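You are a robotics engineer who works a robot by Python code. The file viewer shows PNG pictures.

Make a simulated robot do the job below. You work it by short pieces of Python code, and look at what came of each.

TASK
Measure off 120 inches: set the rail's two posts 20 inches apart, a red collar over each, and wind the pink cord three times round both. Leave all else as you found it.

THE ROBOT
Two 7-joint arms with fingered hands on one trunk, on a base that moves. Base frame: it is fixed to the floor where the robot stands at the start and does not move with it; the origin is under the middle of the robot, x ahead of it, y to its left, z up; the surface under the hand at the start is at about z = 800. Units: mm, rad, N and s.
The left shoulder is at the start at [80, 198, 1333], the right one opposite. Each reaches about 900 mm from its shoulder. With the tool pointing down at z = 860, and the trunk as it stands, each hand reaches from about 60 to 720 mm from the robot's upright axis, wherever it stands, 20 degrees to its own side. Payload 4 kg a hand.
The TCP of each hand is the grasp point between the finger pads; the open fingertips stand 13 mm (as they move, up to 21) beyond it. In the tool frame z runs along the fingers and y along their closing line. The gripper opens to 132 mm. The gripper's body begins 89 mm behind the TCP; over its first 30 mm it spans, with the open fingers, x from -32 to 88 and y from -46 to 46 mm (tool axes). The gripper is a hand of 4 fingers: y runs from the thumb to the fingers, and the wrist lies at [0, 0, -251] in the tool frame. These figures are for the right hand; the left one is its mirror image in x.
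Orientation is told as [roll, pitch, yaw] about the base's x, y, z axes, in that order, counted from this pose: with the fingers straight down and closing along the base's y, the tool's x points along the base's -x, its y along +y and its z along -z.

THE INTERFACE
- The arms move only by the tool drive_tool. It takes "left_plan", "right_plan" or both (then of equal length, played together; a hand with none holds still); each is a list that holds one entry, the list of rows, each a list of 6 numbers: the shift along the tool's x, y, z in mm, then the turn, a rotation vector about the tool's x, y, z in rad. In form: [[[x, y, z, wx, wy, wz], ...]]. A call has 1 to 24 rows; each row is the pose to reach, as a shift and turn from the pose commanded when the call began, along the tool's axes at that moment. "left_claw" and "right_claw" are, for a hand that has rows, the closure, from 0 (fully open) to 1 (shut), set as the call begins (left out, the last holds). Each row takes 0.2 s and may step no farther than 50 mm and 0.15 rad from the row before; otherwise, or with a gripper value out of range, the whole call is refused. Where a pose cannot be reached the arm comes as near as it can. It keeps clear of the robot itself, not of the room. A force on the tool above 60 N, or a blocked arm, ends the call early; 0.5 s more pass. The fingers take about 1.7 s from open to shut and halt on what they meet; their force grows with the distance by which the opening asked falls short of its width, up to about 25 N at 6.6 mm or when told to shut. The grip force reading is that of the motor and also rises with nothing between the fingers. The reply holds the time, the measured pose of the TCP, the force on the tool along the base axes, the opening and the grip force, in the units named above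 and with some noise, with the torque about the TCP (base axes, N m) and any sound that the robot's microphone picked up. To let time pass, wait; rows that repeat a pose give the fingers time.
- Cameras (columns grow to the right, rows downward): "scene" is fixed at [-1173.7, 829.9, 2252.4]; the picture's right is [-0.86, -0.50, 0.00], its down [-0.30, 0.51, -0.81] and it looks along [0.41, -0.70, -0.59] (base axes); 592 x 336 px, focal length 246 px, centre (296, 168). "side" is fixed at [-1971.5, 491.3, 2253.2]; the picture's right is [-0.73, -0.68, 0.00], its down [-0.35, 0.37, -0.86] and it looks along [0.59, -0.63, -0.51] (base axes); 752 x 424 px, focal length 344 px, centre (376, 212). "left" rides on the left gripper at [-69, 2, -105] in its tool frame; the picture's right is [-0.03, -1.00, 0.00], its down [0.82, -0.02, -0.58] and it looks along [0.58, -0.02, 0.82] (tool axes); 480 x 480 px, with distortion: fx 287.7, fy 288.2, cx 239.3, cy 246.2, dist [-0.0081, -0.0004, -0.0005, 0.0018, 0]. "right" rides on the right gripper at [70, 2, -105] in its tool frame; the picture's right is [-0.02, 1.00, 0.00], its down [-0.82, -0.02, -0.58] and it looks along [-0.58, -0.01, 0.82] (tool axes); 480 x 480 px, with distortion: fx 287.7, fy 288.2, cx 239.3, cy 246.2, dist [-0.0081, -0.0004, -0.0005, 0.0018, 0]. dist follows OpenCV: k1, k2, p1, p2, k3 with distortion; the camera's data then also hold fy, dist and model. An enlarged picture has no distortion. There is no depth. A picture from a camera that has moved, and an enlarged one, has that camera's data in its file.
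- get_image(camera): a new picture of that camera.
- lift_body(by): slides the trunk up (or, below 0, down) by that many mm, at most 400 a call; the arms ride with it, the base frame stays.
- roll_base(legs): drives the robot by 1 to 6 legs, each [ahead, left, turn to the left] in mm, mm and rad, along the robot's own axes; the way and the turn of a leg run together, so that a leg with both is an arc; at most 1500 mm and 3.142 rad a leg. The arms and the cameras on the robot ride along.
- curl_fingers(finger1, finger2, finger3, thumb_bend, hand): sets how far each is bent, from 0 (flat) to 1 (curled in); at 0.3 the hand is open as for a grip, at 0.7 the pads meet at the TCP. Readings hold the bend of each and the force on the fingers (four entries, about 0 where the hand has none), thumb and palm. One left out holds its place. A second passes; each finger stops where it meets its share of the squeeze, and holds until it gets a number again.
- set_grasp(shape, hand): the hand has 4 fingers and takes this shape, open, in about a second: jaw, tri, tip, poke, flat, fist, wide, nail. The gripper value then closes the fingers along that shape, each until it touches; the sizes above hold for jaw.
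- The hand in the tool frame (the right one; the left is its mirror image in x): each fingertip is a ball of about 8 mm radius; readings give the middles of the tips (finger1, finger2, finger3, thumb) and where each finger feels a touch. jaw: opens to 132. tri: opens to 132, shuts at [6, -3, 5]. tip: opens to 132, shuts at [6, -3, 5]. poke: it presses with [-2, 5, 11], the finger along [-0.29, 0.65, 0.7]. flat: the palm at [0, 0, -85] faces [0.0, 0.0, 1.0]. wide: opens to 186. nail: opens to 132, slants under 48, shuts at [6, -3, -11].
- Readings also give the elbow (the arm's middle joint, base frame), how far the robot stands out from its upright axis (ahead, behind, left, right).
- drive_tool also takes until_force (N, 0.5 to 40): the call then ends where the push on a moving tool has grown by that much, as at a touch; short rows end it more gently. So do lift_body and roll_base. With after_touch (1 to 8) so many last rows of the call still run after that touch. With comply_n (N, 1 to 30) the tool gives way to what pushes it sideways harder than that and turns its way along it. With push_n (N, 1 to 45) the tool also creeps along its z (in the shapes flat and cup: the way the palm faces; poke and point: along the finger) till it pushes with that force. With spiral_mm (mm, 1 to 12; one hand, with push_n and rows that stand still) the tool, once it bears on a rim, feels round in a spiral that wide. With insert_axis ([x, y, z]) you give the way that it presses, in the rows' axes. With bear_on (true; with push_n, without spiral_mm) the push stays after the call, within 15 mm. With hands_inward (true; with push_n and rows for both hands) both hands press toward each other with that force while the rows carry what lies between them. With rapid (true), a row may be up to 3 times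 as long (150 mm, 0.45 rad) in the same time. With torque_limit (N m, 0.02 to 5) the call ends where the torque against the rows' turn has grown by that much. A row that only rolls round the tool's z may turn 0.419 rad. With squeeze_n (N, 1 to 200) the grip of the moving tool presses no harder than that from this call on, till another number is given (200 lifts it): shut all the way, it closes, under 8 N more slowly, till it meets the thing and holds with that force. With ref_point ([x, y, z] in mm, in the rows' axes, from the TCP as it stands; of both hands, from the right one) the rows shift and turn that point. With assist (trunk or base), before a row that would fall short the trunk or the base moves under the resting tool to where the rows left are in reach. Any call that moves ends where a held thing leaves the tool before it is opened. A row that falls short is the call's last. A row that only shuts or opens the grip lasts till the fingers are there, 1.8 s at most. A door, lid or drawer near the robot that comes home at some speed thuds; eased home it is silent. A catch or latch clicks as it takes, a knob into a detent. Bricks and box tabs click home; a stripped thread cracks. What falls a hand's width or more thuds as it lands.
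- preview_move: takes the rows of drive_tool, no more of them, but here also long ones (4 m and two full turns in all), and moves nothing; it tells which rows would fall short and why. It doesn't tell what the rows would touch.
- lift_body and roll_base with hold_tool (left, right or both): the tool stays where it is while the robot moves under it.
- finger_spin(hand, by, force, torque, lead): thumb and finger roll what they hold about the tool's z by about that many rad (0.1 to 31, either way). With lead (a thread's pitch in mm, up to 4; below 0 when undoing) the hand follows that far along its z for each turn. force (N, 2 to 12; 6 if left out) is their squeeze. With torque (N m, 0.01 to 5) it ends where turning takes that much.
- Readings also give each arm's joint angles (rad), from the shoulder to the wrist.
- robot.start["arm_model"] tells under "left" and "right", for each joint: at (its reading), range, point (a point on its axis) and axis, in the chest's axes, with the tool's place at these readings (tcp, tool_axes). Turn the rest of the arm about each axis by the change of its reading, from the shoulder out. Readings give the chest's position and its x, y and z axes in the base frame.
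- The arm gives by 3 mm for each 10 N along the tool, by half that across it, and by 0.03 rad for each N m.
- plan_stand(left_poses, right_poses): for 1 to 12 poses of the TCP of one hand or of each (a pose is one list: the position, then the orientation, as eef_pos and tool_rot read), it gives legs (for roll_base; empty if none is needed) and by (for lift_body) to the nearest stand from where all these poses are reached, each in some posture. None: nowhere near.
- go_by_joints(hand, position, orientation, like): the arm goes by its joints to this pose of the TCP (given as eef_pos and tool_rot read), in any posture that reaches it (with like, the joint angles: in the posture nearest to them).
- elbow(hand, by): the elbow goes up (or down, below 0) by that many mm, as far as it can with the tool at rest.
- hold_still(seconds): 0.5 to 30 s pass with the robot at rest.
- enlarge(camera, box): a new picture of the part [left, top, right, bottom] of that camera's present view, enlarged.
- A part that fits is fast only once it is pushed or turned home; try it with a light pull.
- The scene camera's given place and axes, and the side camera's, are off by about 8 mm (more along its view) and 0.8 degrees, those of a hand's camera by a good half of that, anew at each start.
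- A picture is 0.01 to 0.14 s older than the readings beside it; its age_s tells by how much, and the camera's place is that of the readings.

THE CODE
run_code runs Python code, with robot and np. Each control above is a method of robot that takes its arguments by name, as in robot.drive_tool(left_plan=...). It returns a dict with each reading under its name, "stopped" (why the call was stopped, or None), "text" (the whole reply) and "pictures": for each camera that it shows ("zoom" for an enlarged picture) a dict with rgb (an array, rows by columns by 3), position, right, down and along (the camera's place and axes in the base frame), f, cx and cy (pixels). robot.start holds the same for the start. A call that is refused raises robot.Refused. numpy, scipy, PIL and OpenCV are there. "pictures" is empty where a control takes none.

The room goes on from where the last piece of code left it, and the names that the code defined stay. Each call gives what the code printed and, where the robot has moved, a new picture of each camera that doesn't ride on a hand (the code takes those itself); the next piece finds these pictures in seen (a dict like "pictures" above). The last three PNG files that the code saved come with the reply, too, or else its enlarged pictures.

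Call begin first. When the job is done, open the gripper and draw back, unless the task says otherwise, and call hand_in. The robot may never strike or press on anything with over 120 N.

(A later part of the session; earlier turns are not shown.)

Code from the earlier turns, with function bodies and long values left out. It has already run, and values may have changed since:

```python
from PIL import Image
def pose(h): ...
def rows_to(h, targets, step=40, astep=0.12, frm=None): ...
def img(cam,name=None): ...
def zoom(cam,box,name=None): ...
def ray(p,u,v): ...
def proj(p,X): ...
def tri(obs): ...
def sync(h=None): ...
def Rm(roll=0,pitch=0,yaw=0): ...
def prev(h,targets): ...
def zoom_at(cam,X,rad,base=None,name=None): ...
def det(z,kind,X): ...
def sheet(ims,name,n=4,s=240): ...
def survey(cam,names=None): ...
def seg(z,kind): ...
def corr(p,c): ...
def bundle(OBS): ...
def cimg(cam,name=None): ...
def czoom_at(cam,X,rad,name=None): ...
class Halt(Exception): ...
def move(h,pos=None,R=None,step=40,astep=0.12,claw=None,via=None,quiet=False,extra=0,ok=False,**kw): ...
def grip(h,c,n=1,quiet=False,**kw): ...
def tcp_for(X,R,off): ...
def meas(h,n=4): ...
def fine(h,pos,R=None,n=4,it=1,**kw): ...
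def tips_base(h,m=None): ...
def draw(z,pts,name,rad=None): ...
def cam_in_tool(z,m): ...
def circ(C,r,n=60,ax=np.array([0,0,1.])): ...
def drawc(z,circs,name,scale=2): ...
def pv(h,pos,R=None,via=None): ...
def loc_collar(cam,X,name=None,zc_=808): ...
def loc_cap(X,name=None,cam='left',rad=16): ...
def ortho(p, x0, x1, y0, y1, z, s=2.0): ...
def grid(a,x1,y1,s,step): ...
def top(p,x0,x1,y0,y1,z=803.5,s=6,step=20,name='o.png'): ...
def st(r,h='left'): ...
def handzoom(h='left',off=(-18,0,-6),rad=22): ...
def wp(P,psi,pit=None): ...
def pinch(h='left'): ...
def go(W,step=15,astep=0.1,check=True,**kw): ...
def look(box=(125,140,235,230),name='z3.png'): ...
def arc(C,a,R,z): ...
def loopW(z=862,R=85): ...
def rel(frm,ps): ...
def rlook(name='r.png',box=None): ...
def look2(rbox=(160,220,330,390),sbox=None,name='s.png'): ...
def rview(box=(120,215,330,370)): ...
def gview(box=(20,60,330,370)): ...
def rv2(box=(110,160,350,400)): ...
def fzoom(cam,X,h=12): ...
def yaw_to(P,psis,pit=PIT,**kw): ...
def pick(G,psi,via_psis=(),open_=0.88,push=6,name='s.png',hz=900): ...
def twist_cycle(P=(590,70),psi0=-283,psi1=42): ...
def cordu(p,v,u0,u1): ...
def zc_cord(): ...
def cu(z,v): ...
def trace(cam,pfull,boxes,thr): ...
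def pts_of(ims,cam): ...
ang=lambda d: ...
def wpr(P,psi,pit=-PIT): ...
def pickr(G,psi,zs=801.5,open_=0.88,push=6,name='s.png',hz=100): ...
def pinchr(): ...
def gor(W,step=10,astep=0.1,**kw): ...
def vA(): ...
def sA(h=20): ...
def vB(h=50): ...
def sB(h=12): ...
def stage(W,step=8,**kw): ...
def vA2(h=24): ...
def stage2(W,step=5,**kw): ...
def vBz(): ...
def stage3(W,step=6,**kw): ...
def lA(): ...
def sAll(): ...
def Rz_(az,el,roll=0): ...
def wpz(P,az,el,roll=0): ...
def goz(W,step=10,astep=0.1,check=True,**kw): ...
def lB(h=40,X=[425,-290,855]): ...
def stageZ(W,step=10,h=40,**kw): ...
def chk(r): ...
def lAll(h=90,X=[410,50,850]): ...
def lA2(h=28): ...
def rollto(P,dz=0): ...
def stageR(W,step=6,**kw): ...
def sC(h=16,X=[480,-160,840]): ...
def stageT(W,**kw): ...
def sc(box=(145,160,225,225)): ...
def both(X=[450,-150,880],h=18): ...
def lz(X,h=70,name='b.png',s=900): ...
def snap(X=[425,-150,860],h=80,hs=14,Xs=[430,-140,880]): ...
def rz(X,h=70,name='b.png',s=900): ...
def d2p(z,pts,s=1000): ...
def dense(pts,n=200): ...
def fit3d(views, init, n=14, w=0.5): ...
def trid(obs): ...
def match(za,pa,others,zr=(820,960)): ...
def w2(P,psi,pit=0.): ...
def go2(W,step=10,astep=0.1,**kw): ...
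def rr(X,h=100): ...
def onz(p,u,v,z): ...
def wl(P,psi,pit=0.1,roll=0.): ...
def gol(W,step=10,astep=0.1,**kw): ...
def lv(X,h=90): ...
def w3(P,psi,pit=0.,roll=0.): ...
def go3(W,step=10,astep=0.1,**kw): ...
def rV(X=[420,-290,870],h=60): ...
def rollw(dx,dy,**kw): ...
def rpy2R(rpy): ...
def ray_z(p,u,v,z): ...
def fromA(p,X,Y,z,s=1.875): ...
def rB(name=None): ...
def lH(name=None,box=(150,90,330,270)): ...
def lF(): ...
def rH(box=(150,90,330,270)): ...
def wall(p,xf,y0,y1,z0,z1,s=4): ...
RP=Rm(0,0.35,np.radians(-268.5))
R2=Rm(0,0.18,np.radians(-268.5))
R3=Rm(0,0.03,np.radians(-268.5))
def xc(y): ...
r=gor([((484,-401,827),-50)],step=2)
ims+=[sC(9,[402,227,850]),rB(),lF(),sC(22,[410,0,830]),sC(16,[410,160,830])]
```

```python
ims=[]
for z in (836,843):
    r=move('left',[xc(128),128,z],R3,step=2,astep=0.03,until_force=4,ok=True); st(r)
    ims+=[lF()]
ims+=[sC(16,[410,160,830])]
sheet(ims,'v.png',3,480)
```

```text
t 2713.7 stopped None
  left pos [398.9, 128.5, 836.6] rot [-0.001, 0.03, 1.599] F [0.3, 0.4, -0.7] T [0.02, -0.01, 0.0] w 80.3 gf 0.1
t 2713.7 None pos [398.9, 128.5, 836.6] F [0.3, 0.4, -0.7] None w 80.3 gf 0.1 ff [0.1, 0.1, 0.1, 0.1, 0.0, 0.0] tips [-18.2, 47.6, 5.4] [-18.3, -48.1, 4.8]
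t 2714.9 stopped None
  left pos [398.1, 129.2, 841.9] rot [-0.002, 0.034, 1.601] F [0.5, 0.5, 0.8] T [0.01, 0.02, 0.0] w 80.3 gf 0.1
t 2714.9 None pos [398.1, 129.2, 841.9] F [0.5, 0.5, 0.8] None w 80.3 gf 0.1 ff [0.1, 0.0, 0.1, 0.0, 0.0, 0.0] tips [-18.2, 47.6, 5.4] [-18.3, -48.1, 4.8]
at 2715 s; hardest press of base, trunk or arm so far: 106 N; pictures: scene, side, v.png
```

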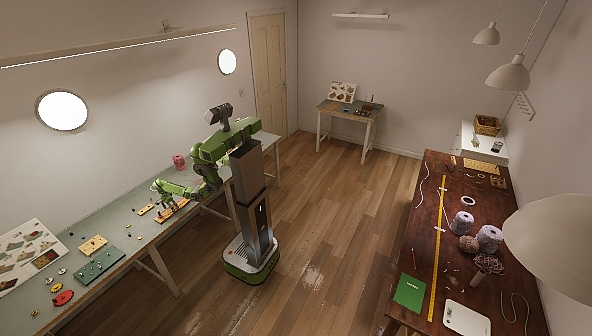

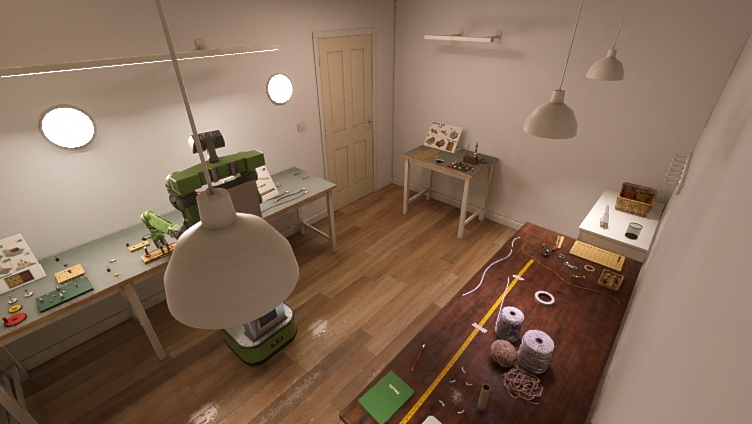

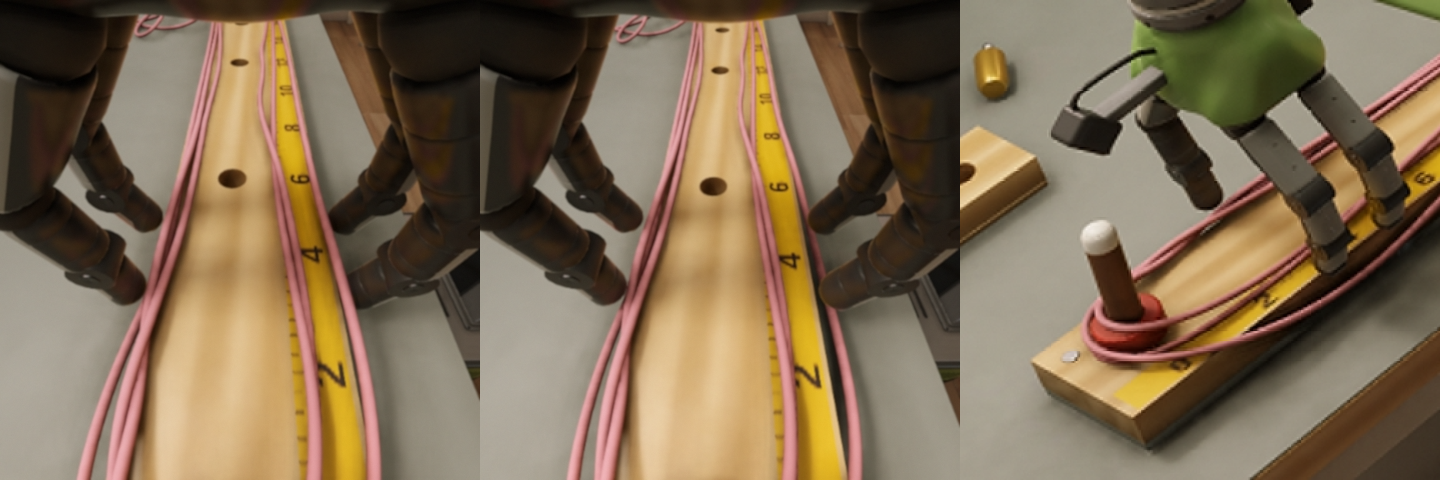

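```python
ims=[]
grip('left',0.15,n=4,squeeze_n=1.5)
ims+=[lF()]
r=move('left',[xc(128),128,819],R3,step=3,astep=0.03,until_force=3,ok=True); st(r)
ims+=[lF(),sC(16,[410,160,830])]
grip('left',0.40,n=8,squeeze_n=1.5)
ims+=[lF(),sC(16,[410,160,830]),sC(9,[402,227,850])]
sheet(ims,'v.png',3,480)
```

```text
0.15 w 110.6 gf 0.0 tips [[-18.1, 64.4, 5.7], [18.5, 63.5, 4.5], [17.8, -63.9, 4.6], [-18.5, -64.1, 4.9]] ff [0.0, 0.0, 0.0, 0.0, 0.0, 0.0] F [0.1, 0.0, 0.1] None
t 2719.4 stopped None
  left pos [398.0, 127.7, 818.9] rot [-0.002, 0.034, 1.601] F [-0.5, -0.4, 0.7] T [-0.01, 0.0, -0.03] w 110.6 gf 0.0
t 2719.4 None pos [398.0, 127.7, 818.9] F [-0.5, -0.4, 0.7] None w 110.6 gf 0.0 ff [0.0, 0.1, 0.0, 0.0, 0.1, 0.0] tips [-18.1, 64.4, 5.7] [-18.5, -64.1, 4.9]
0.4 w 81.0 gf 1.9 tips [[-17.6, 49.2, 4.4], [18.1, 45.3, 4.7], [18.0, -46.7, 6.0], [-17.6, -52.1, 4.8]] ff [0.1, 1.2, 1.8, 0.0, 0.0, 0.0] F [-2.9, -0.6, 0.4] None
at 2722 s; hardest press of base, trunk or arm so far: 106 N; pictures: scene, side, v.png
```

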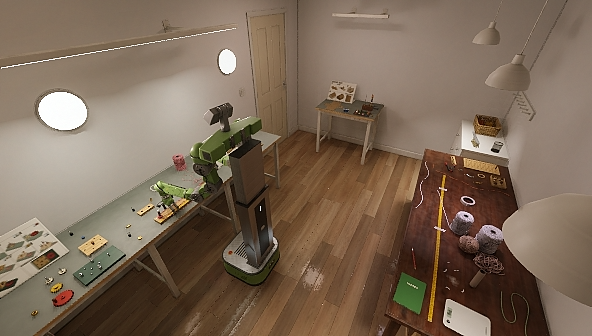

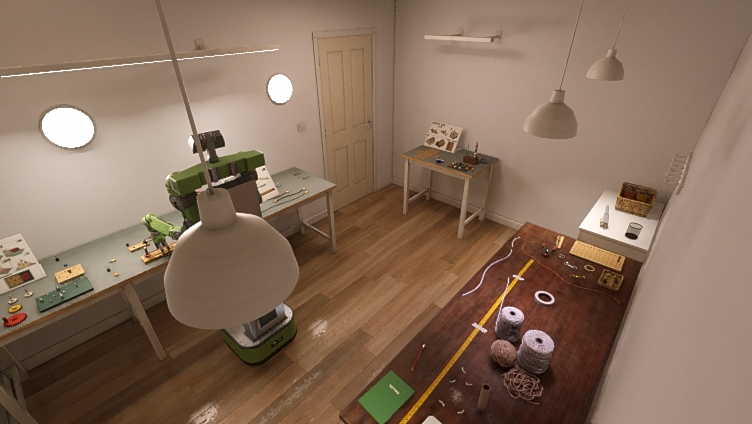

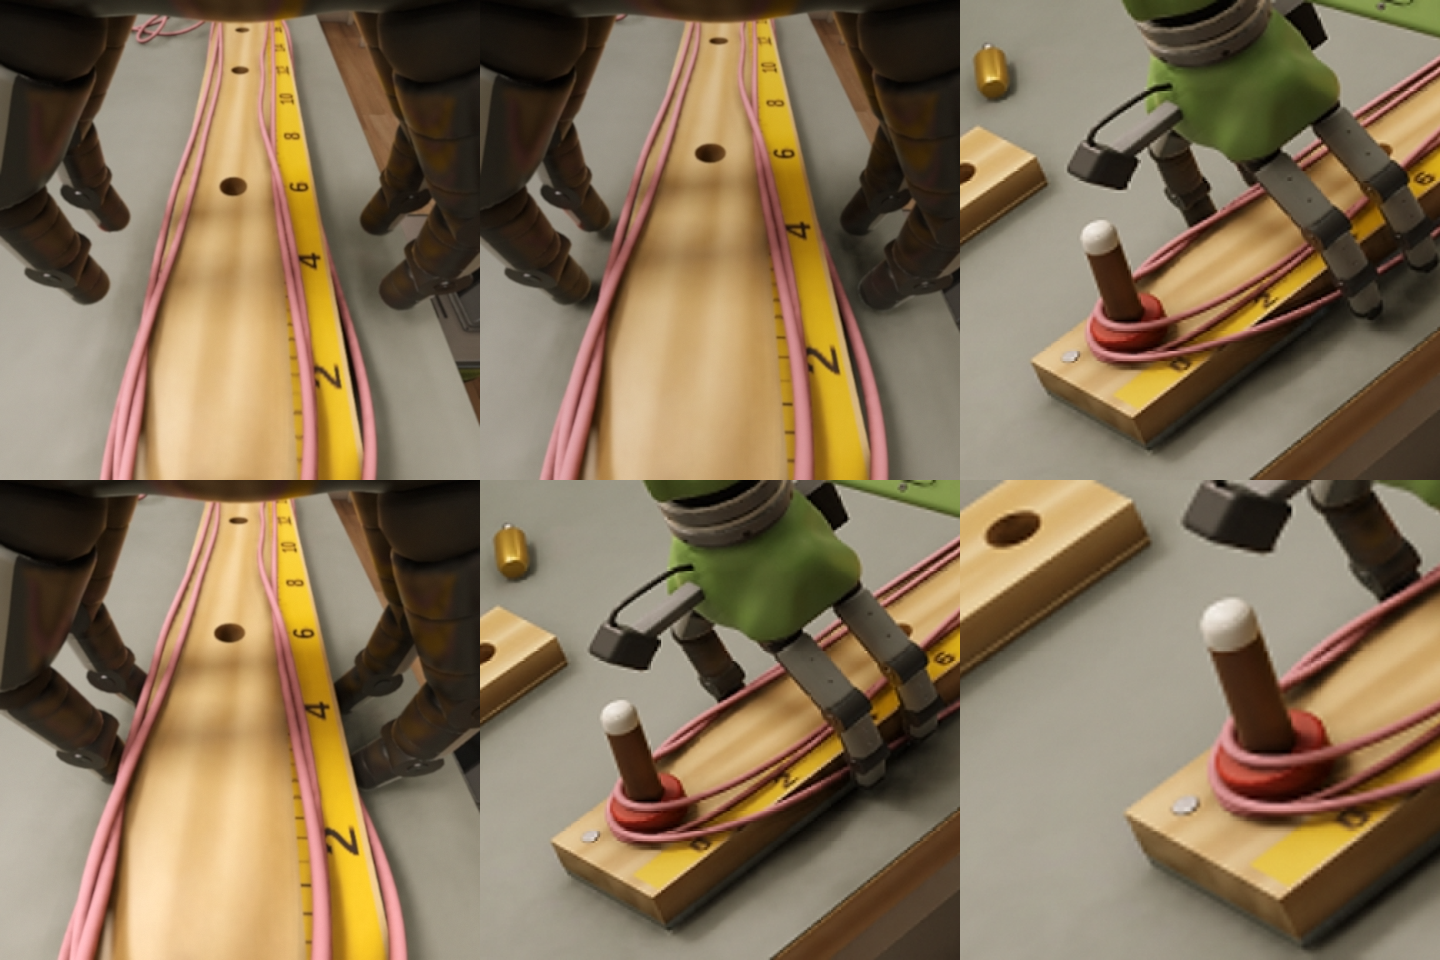

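```python
grip('left',0.15,n=4,squeeze_n=1.5)
r=move('left',[xc(100),100,900],R3,via=[(np.array([xc(128),128,870.]),R3)],step=10,astep=0.05,until_force=5,ok=True); st(r)
import linecache
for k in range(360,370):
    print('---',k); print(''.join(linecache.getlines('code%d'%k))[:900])
sheet([lF(),sC(16,[410,160,830]),sC(22,[410,0,830])],'v.png',3,480)
```

```text
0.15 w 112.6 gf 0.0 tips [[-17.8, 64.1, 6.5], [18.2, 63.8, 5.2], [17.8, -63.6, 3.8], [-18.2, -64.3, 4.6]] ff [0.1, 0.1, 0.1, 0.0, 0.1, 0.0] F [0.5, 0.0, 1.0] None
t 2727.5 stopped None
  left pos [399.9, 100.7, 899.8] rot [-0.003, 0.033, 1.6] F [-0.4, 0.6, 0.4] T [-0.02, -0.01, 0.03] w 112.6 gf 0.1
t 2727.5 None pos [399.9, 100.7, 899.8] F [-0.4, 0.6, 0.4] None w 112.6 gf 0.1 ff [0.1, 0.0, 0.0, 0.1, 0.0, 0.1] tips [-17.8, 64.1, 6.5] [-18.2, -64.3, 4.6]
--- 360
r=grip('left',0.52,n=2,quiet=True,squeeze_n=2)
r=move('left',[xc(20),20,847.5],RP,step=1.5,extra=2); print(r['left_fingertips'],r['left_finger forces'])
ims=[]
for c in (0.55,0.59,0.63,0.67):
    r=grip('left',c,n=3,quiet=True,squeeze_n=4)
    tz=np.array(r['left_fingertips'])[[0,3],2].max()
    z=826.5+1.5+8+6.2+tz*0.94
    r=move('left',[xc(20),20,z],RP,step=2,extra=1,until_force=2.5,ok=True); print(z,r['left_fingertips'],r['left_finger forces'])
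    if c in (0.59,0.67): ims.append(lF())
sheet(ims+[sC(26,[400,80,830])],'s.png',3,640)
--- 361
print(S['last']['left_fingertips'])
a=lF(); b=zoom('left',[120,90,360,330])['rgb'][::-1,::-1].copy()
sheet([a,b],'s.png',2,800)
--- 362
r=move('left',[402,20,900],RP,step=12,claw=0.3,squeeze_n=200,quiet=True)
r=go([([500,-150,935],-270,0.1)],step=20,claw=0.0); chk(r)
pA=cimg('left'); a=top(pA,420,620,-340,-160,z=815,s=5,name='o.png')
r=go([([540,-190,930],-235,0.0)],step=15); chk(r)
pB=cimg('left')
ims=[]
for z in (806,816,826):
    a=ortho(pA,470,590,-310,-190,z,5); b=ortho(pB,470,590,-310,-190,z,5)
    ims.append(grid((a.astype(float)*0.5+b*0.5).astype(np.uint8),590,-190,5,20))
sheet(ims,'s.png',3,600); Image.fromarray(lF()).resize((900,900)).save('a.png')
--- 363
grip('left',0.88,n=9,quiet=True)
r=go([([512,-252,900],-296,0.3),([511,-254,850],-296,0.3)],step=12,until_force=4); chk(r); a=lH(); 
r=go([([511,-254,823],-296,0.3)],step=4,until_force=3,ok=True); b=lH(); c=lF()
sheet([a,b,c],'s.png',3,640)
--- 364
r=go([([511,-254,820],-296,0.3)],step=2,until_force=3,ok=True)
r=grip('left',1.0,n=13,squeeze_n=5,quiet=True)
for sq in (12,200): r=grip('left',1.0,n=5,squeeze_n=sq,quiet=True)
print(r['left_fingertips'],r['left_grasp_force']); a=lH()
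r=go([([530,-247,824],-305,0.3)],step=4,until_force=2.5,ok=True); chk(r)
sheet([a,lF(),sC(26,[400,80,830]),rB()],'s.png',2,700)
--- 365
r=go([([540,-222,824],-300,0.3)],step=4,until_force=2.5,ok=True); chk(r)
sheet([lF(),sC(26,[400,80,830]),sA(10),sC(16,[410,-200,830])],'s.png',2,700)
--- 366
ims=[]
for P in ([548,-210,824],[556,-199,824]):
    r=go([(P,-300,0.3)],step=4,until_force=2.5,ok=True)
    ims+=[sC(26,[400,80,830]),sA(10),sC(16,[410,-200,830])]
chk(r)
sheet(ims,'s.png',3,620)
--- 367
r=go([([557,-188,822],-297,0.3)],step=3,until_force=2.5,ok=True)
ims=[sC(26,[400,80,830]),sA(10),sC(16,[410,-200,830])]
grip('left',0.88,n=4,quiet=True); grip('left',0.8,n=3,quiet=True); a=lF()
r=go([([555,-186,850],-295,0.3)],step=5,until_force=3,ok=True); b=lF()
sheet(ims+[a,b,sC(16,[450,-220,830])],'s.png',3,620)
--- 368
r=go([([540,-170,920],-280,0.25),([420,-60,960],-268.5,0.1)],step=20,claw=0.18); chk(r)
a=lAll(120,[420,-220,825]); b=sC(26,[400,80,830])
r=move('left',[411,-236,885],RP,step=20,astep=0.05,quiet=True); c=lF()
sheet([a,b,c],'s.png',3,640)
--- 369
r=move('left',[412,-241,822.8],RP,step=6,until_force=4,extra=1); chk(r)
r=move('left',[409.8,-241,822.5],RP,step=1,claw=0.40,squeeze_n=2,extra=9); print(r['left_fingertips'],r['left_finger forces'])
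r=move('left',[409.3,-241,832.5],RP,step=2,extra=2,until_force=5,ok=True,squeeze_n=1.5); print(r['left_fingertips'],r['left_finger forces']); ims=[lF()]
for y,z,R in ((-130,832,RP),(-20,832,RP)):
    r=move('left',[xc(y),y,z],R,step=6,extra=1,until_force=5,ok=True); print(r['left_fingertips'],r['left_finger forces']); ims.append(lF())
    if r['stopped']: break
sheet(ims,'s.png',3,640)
at 2728 s; hardest press of base, trunk or arm so far: 106 N; pictures: scene, side, v.png
```

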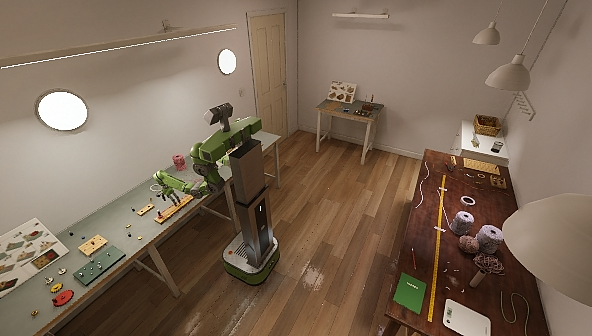

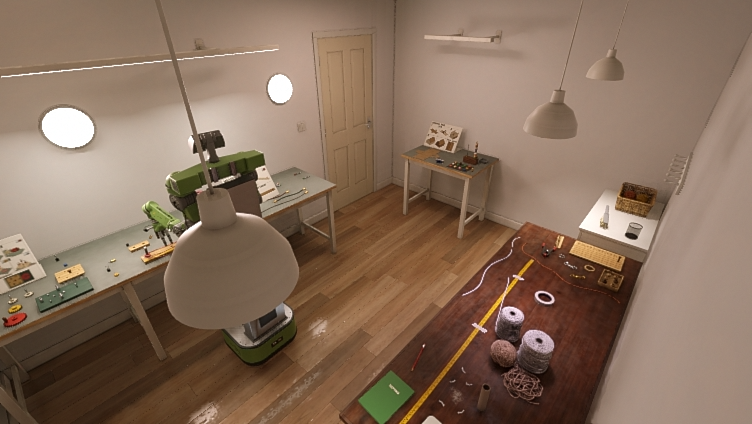

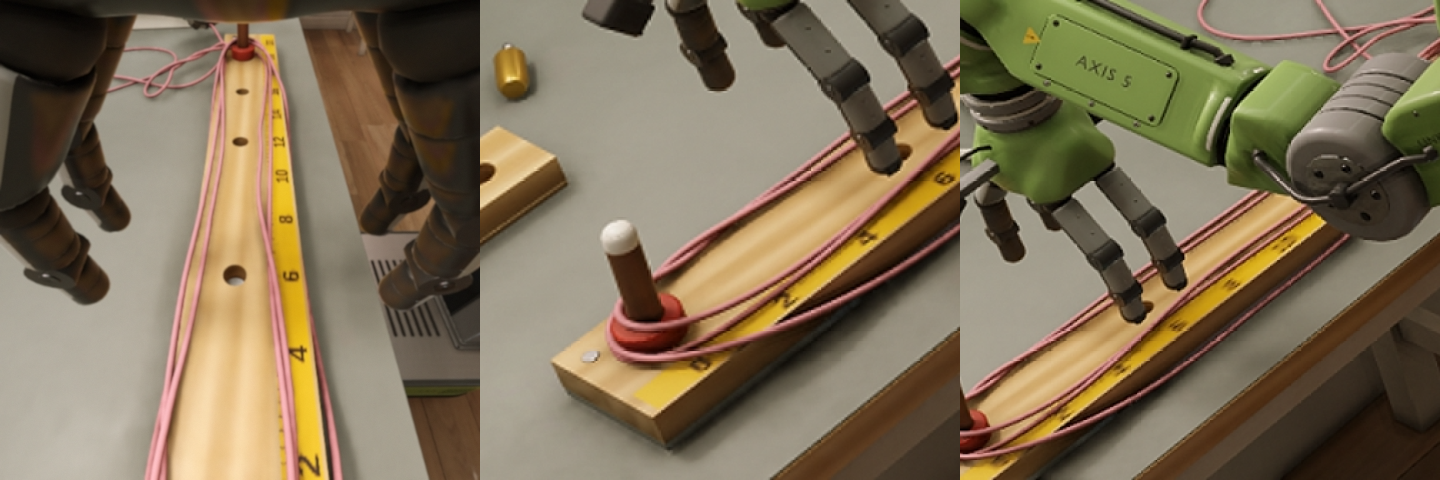

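```python
r=go([([470,60,950],-268.5,0.3)],step=20,claw=0.15); chk(r)
a=lF(); b=lAll(140,[440,-80,820])
sheet([a,b],'v.png',2,800)
```

```text
preview: every row is in reach
pinch [470.835  59.824 950.313] F [0.24, -0.22, 0.18] [0.6, -0.1, 0.6] gf 0.1 j [0.194, 0.007, 1.194, 0.691, 1.314, -2.524, -2.25]
[0.194, 0.007, 1.194, 0.691, 1.314, -2.524, -2.25] [0.031, -0.075, 0.866, 0.927, 0.52, -1.97, -0.047] ['hardest press of base, trunk or arm so far: 106 N', 'stops so far: 3']
at 2729 s; hardest press of base, trunk or arm so far: 106 N; pictures: scene, side, v.png
```

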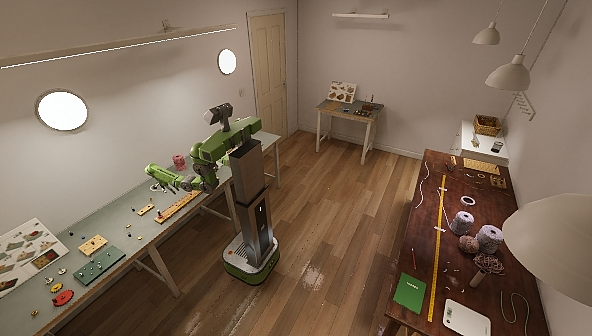

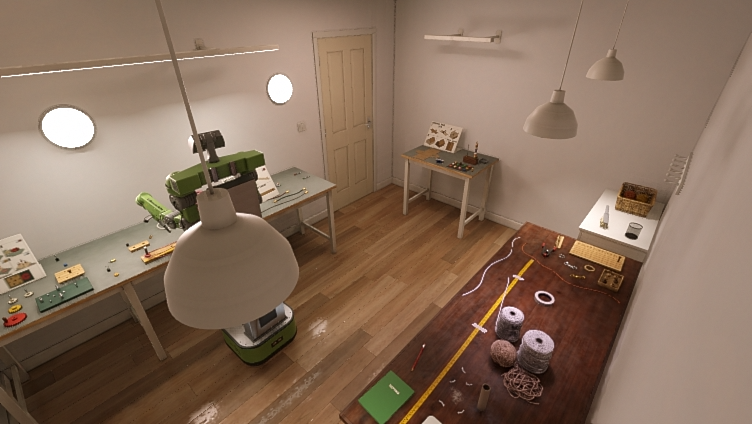

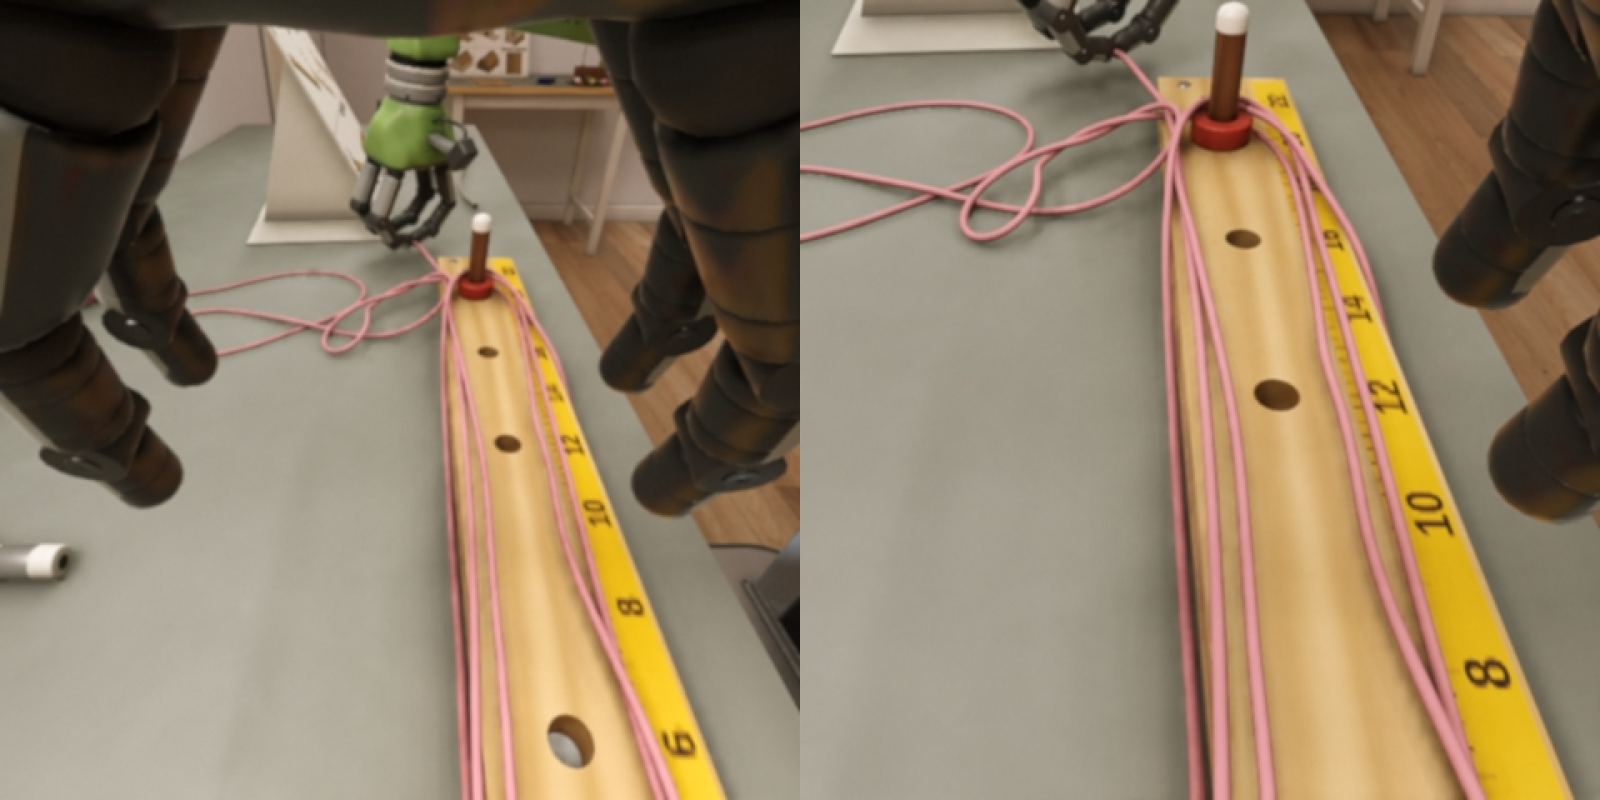

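```python
r=go([([480,-130,915],-285,0.35)],step=20,claw=0.1); chk(r)
a=lF(); b=lAll(70,[435,-255,835])
sheet([a,b],'v.png',2,800)
```

```text
preview: every row is in reach
pinch [ 479.846 -130.26   915.345] F [-0.15, -0.35, 0.05] [0.0, -0.8, 1.6] gf 0.1 j [-0.183, 0.108, 1.005, 0.707, 1.229, -2.339, -2.306]
[-0.183, 0.108, 1.005, 0.707, 1.229, -2.339, -2.306] [0.031, -0.079, 0.876, 0.93, 0.527, -1.984, -0.04] ['hardest press of base, trunk or arm so far: 106 N', 'stops so far: 3']
at 2732 s; hardest press of base, trunk or arm so far: 106 N; pictures: scene, side, v.png
```

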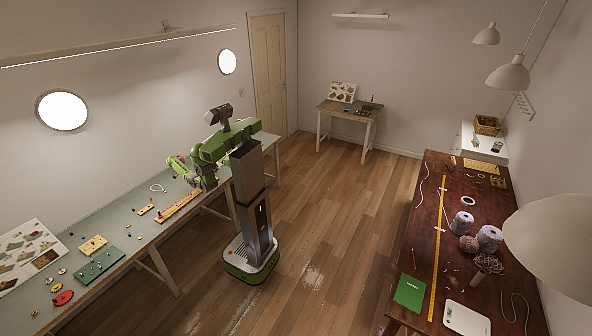

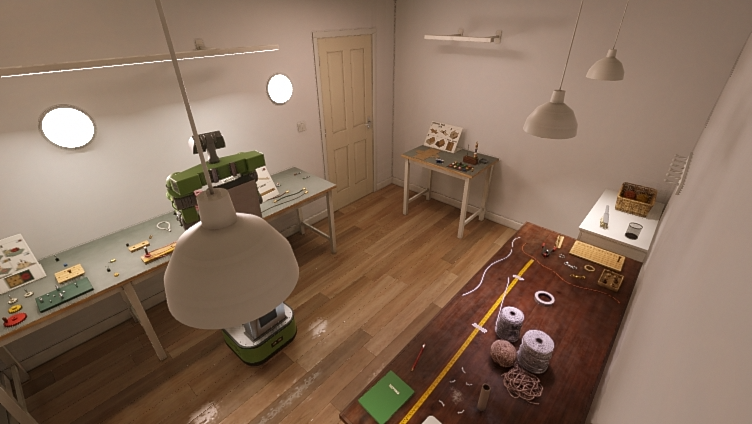

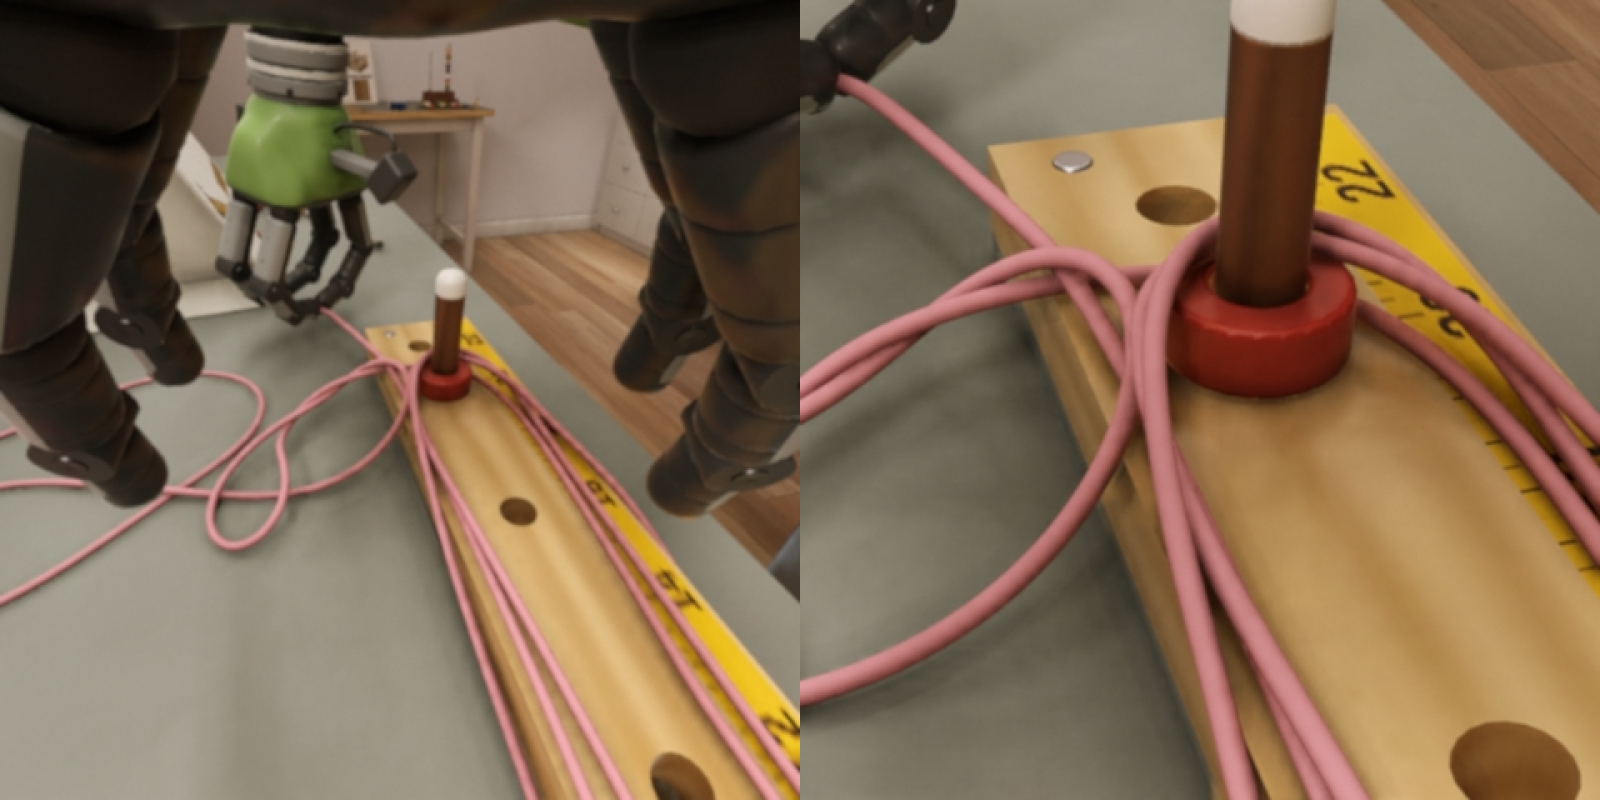

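```python
r=go([([440,-180,925],-268.5,0.3)],step=20,claw=0.18); chk(r)
r=move('left',[411,-236,885],RP,step=20,astep=0.05,quiet=True); ims=[lF()]
r=move('left',[412,-241,822.8],RP,step=6,until_force=4,extra=1); chk(r); ims.append(lF())
r=move('left',[409.8,-241,822.5],RP,step=1,claw=0.40,squeeze_n=2,extra=9); print(r['left_fingertips'],r['left_finger forces'])
r=move('left',[409.3,-241,832.5],RP,step=2,extra=2,until_force=5,ok=True,squeeze_n=1.5); print(r['left_fingertips'],r['left_finger forces']); ims.append(lF())
sheet(ims,'v.png',3,640)
```

```text
preview: every row is in reach
pinch [ 439.837 -180.382  926.254] F [-0.29, -0.04, 0.31] [-0.2, 0.0, 0.9] gf 0.1 j [-0.34, -0.113, 1.168, 0.843, 1.093, -2.248, -1.946]
[-0.34, -0.113, 1.168, 0.843, 1.093, -2.248, -1.946] [0.031, -0.077, 0.874, 0.929, 0.527, -1.983, -0.042] ['hardest press of base, trunk or arm so far: 106 N', 'stops so far: 3']
t 2737.6 stopped None
  left pos [413.6, -240.8, 822.1] rot [0.002, 0.353, 1.596] F [-1.1, 0.0, -0.7] T [-0.01, 0.02, 0.01] w 108.1 gf 0.1
[-0.419, -0.127, 0.911, 0.897, 0.92, -1.871, -2.138] [0.031, -0.077, 0.874, 0.929, 0.527, -1.983, -0.042] ['hardest press of base, trunk or arm so far: 106 N', 'stops so far: 3']
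t 2741.5 stopped None
  left pos [408.7, -240.7, 822.4] rot [0.004, 0.353, 1.598] F [-3.3, 0.2, -0.3] T [-0.03, 0.02, -0.04] w 80.7 gf 0.0
[[-18.1, 48.2, 4.8], [17.9, 48.4, 5.0], [18.0, -46.9, 4.9], [-18.8, -48.1, 5.2]] [1.2, 1.8, 0.1, 0.0, 0.0, 0.1]
t 2743.5 stopped None
  left pos [409.6, -239.5, 831.8] rot [0.002, 0.353, 1.598] F [-1.0, -0.5, 0.2] T [0.02, 0.03, 0.01] w 79.6 gf 0.1
[[-17.7, 47.6, 5.2], [17.6, 47.3, 5.7], [18.0, -46.9, 4.9], [-18.8, -48.1, 5.2]] [1.7, 0.1, 0.0, 0.0, 0.0, 0.1]
at 2744 s; hardest press of base, trunk or arm so far: 106 N; pictures: scene, side, v.png
```

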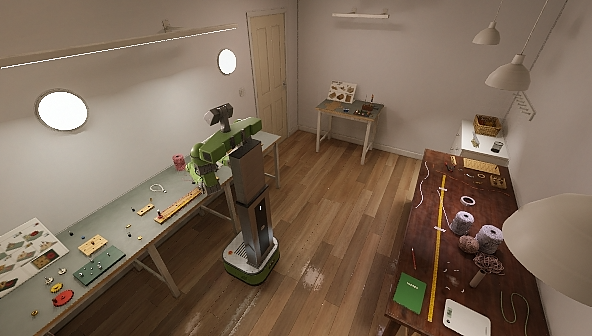

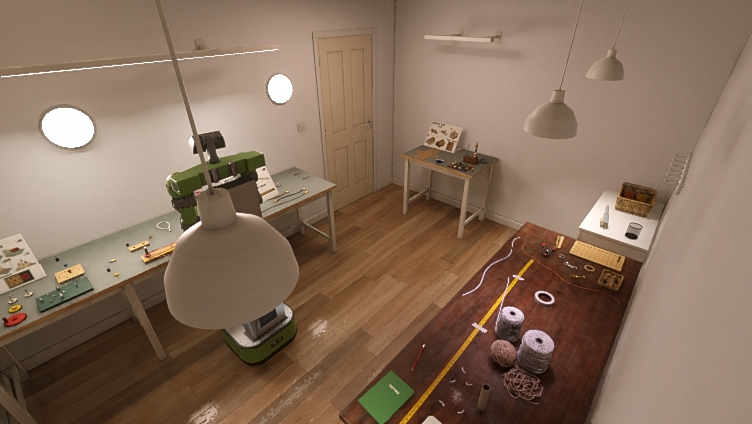

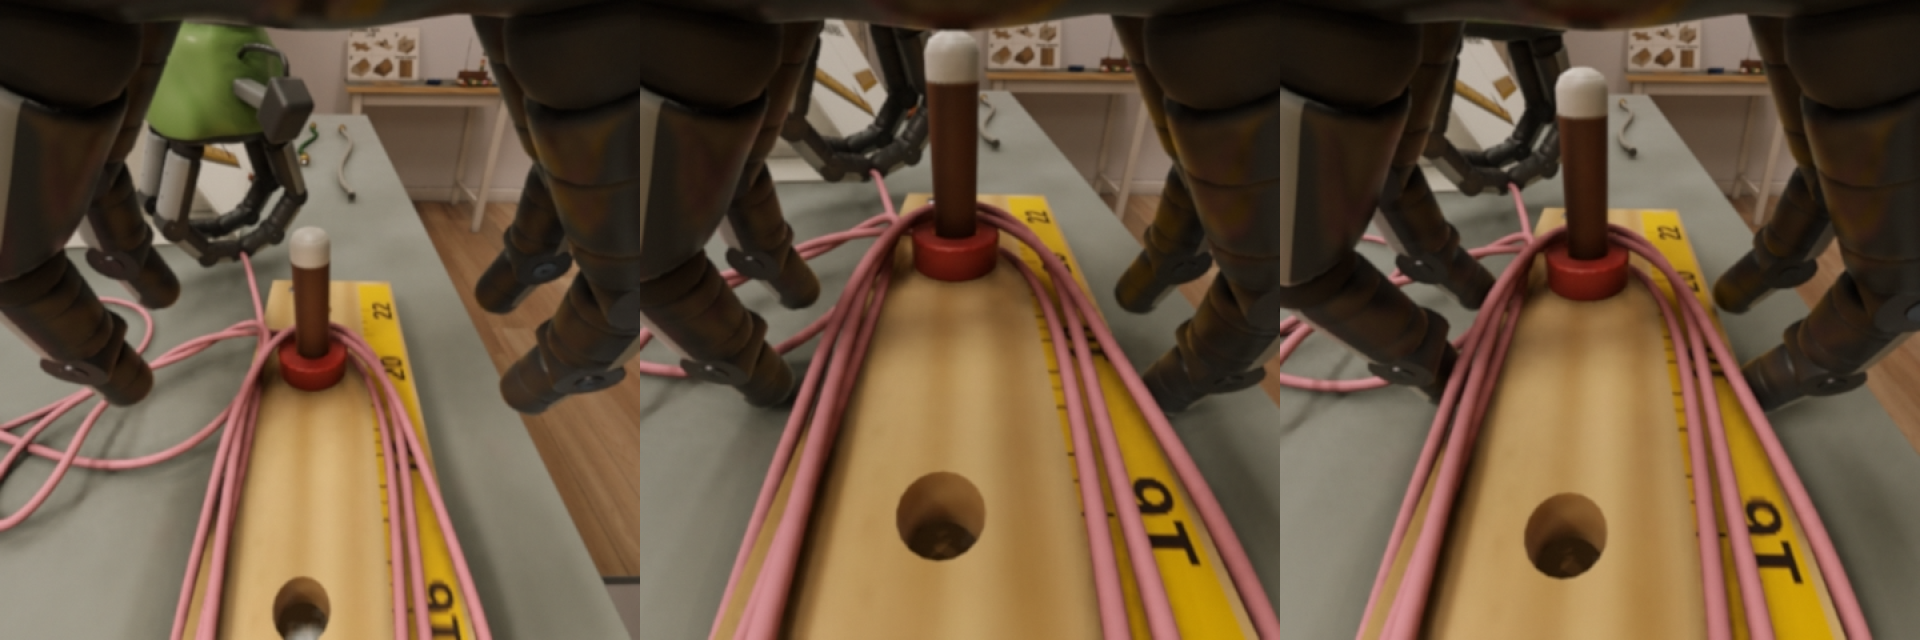

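```python
ims=[]
for y,z,R in ((-190,832,RP),(-130,832,RP),(-20,832,RP),(70,829,R2),(105,828,R3),(132,828,R3)):
    r=move('left',[xc(y),y,z],R,step=6,astep=0.03,extra=1,until_force=5,ok=True,quiet=True); print(y,r['left_finger forces'],r['left_force']); 
    if y!=105: ims.append(lF())
    if r['stopped']: break
ims.append(sC(12,[402,200,850])); chk(r)
sheet(ims,'v.png',3,560)
```

```text
-190 [0.9, 0.0, 0.1, 0.0, 0.1, 0.0] [0.3, -0.3, 0.0]
-130 [0.6, 0.0, 0.0, 0.0, 0.0, 0.1] [-0.1, -0.7, 0.7]
-20 [0.4, 0.1, 0.0, 0.0, 0.1, 0.0] [0.0, -0.6, 0.9]
70 [0.6, 0.1, 0.7, 0.0, 0.0, 0.0] [0.2, -0.5, -1.0]
105 [0.1, 0.1, 0.0, 0.0, 0.0, 0.0] [-0.4, 0.9, -1.2]
132 [0.1, 0.0, 0.0, 0.1, 0.0, 0.0] [-0.7, 0.0, 0.5]
[0.295, -0.199, 0.934, 1.028, 0.817, -2.211, -2.669] [0.031, -0.077, 0.874, 0.929, 0.527, -1.983, -0.042] ['hardest press of base, trunk or arm so far: 106 N', 'stops so far: 3']
at 2762 s; hardest press of base, trunk or arm so far: 106 N; pictures: scene, side, v.png
```

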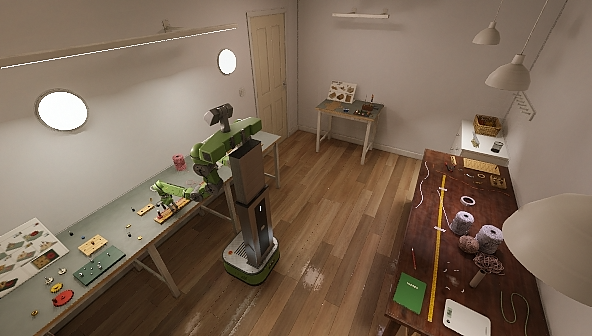

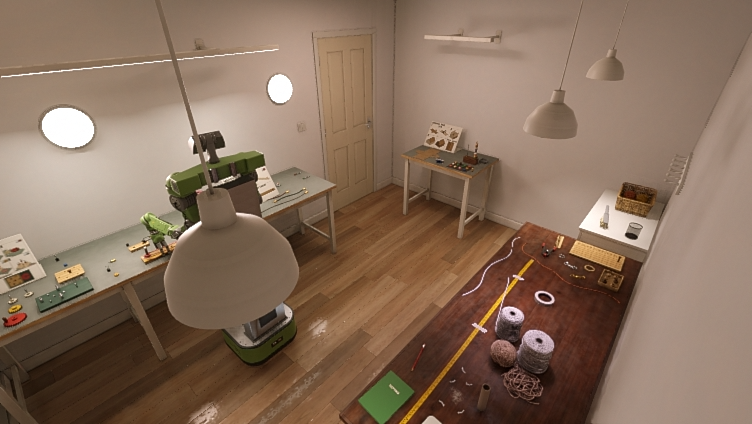

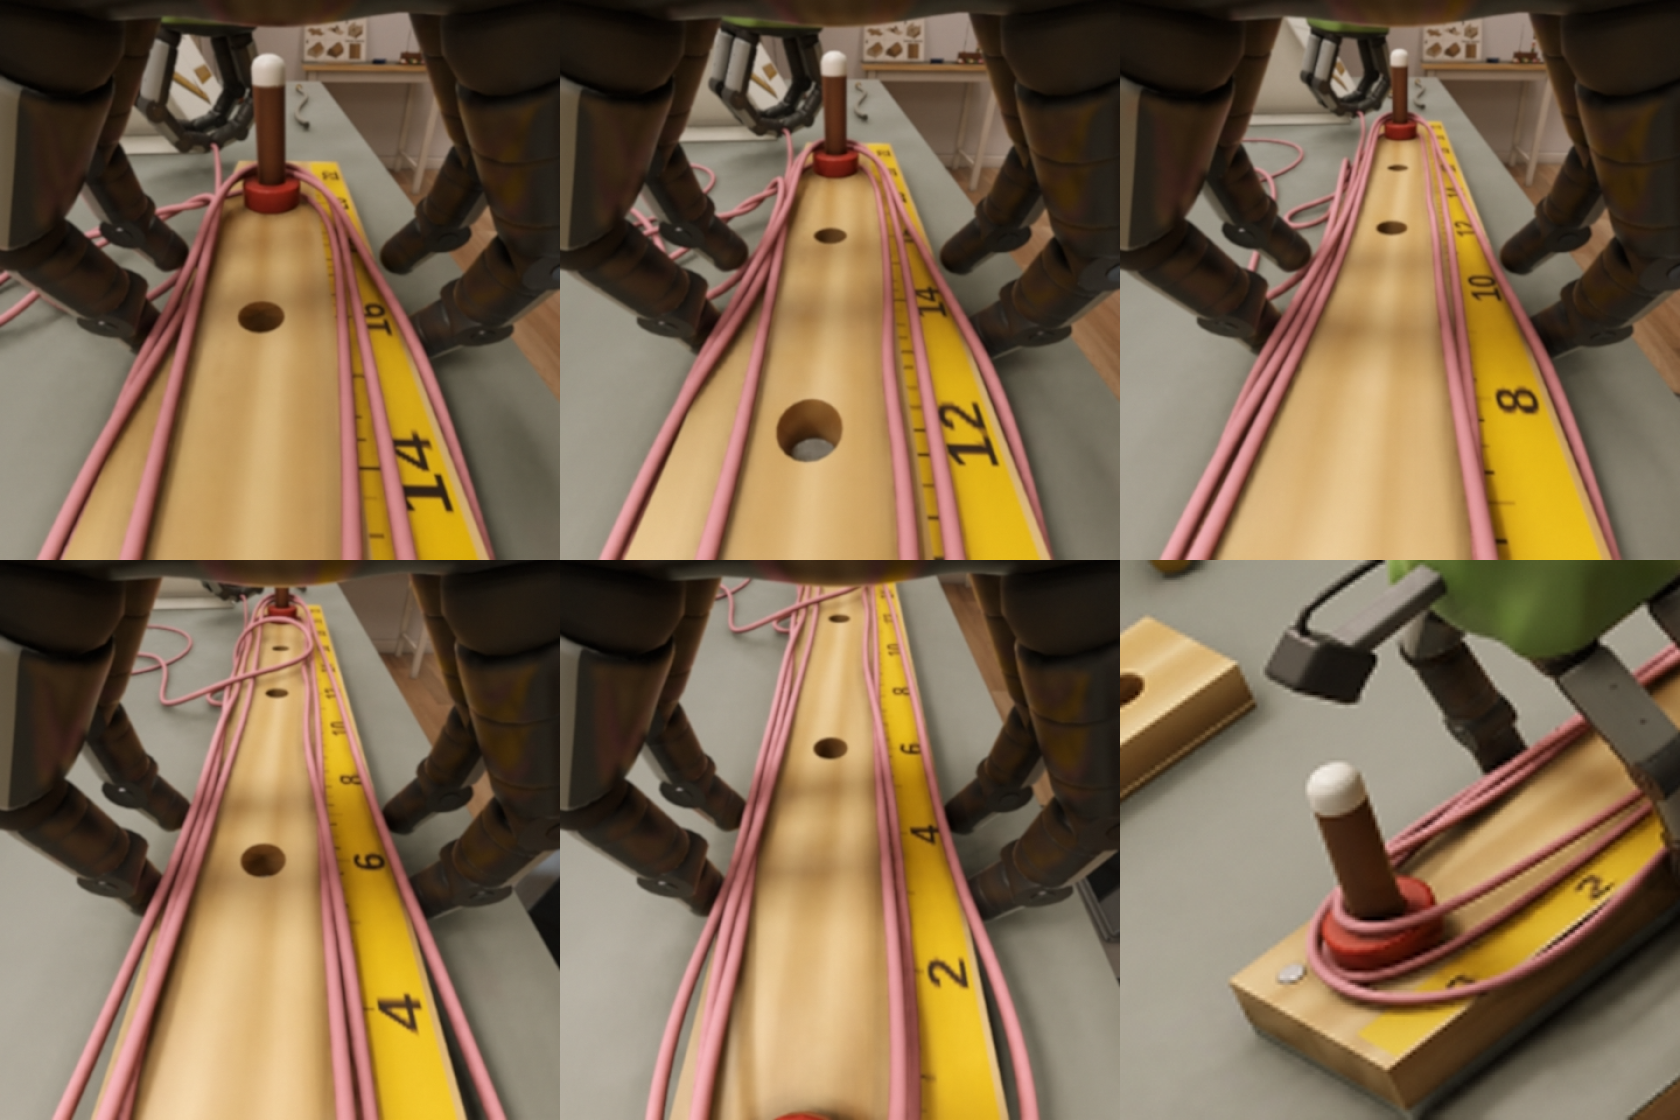

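```python
z=zoom('left',[150,380,330,480])['rgb'][::-1,::-1].copy(); print(z.shape)
Image.fromarray(z).save('a.png')
sheet([rB(),sC(20,[480,-160,830]),sC(12,[420,-200,830])],'v.png',3,600)
```

```text
(480, 480, 3)
at 2762 s; hardest press of base, trunk or arm so far: 106 N; pictures: a.png, v.png
```

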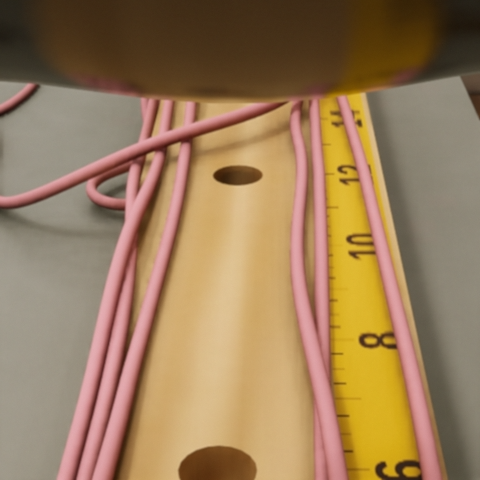

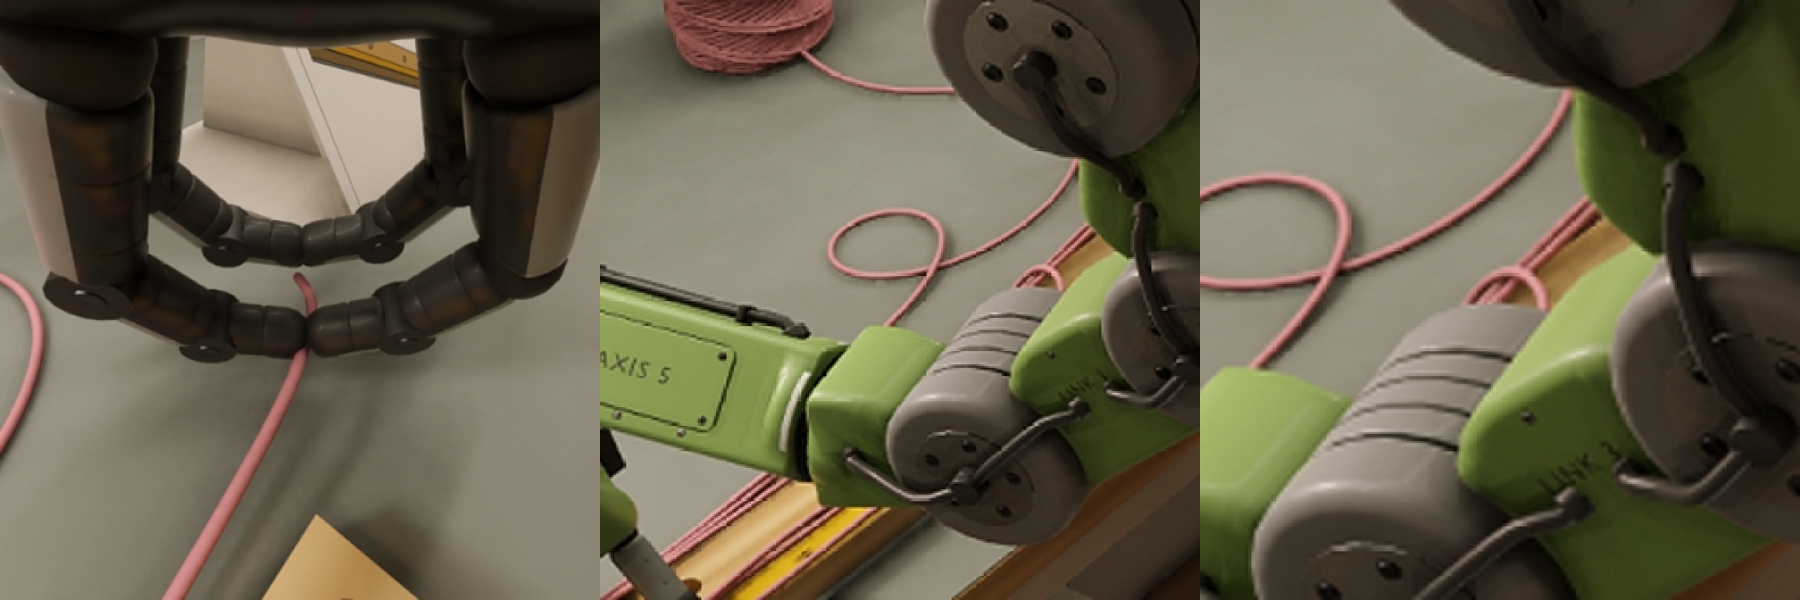

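```python
r=robot.hold_still(seconds=1.0); print(r['right_mean force'])
ims=[]
for P,yw in (((470,-408,829),-65),((460,-416,830),-78)):
    r=gor([(P,yw)],step=3,astep=0.05,until_force=2.5)
    r=robot.hold_still(seconds=1.0); print(r['right_mean force'])
    ims+=[rB(),lF(),sC(10,[402,200,850])]
sheet(ims,'v.png',3,560)
```

```text
[-0.06, 0.06, 0.0]
preview: every row is in reach
pinchr [ 470.306 -407.753  829.105] F [-0.24, -0.33, -0.02] gf 11.2 j [0.04, -0.134, 0.939, 0.92, 0.534, -2.037, 0.234]
[-0.18, 0.34, -0.23]
preview: every row is in reach
pinchr [ 459.668 -416.274  831.124] F [0.06, -0.23, -0.27] gf 11.3 j [0.058, -0.178, 0.993, 0.906, 0.546, -2.073, 0.463]
[-0.16, 0.23, 0.3]
at 2769 s; hardest press of base, trunk or arm so far: 106 N; pictures: scene, side, v.png
```

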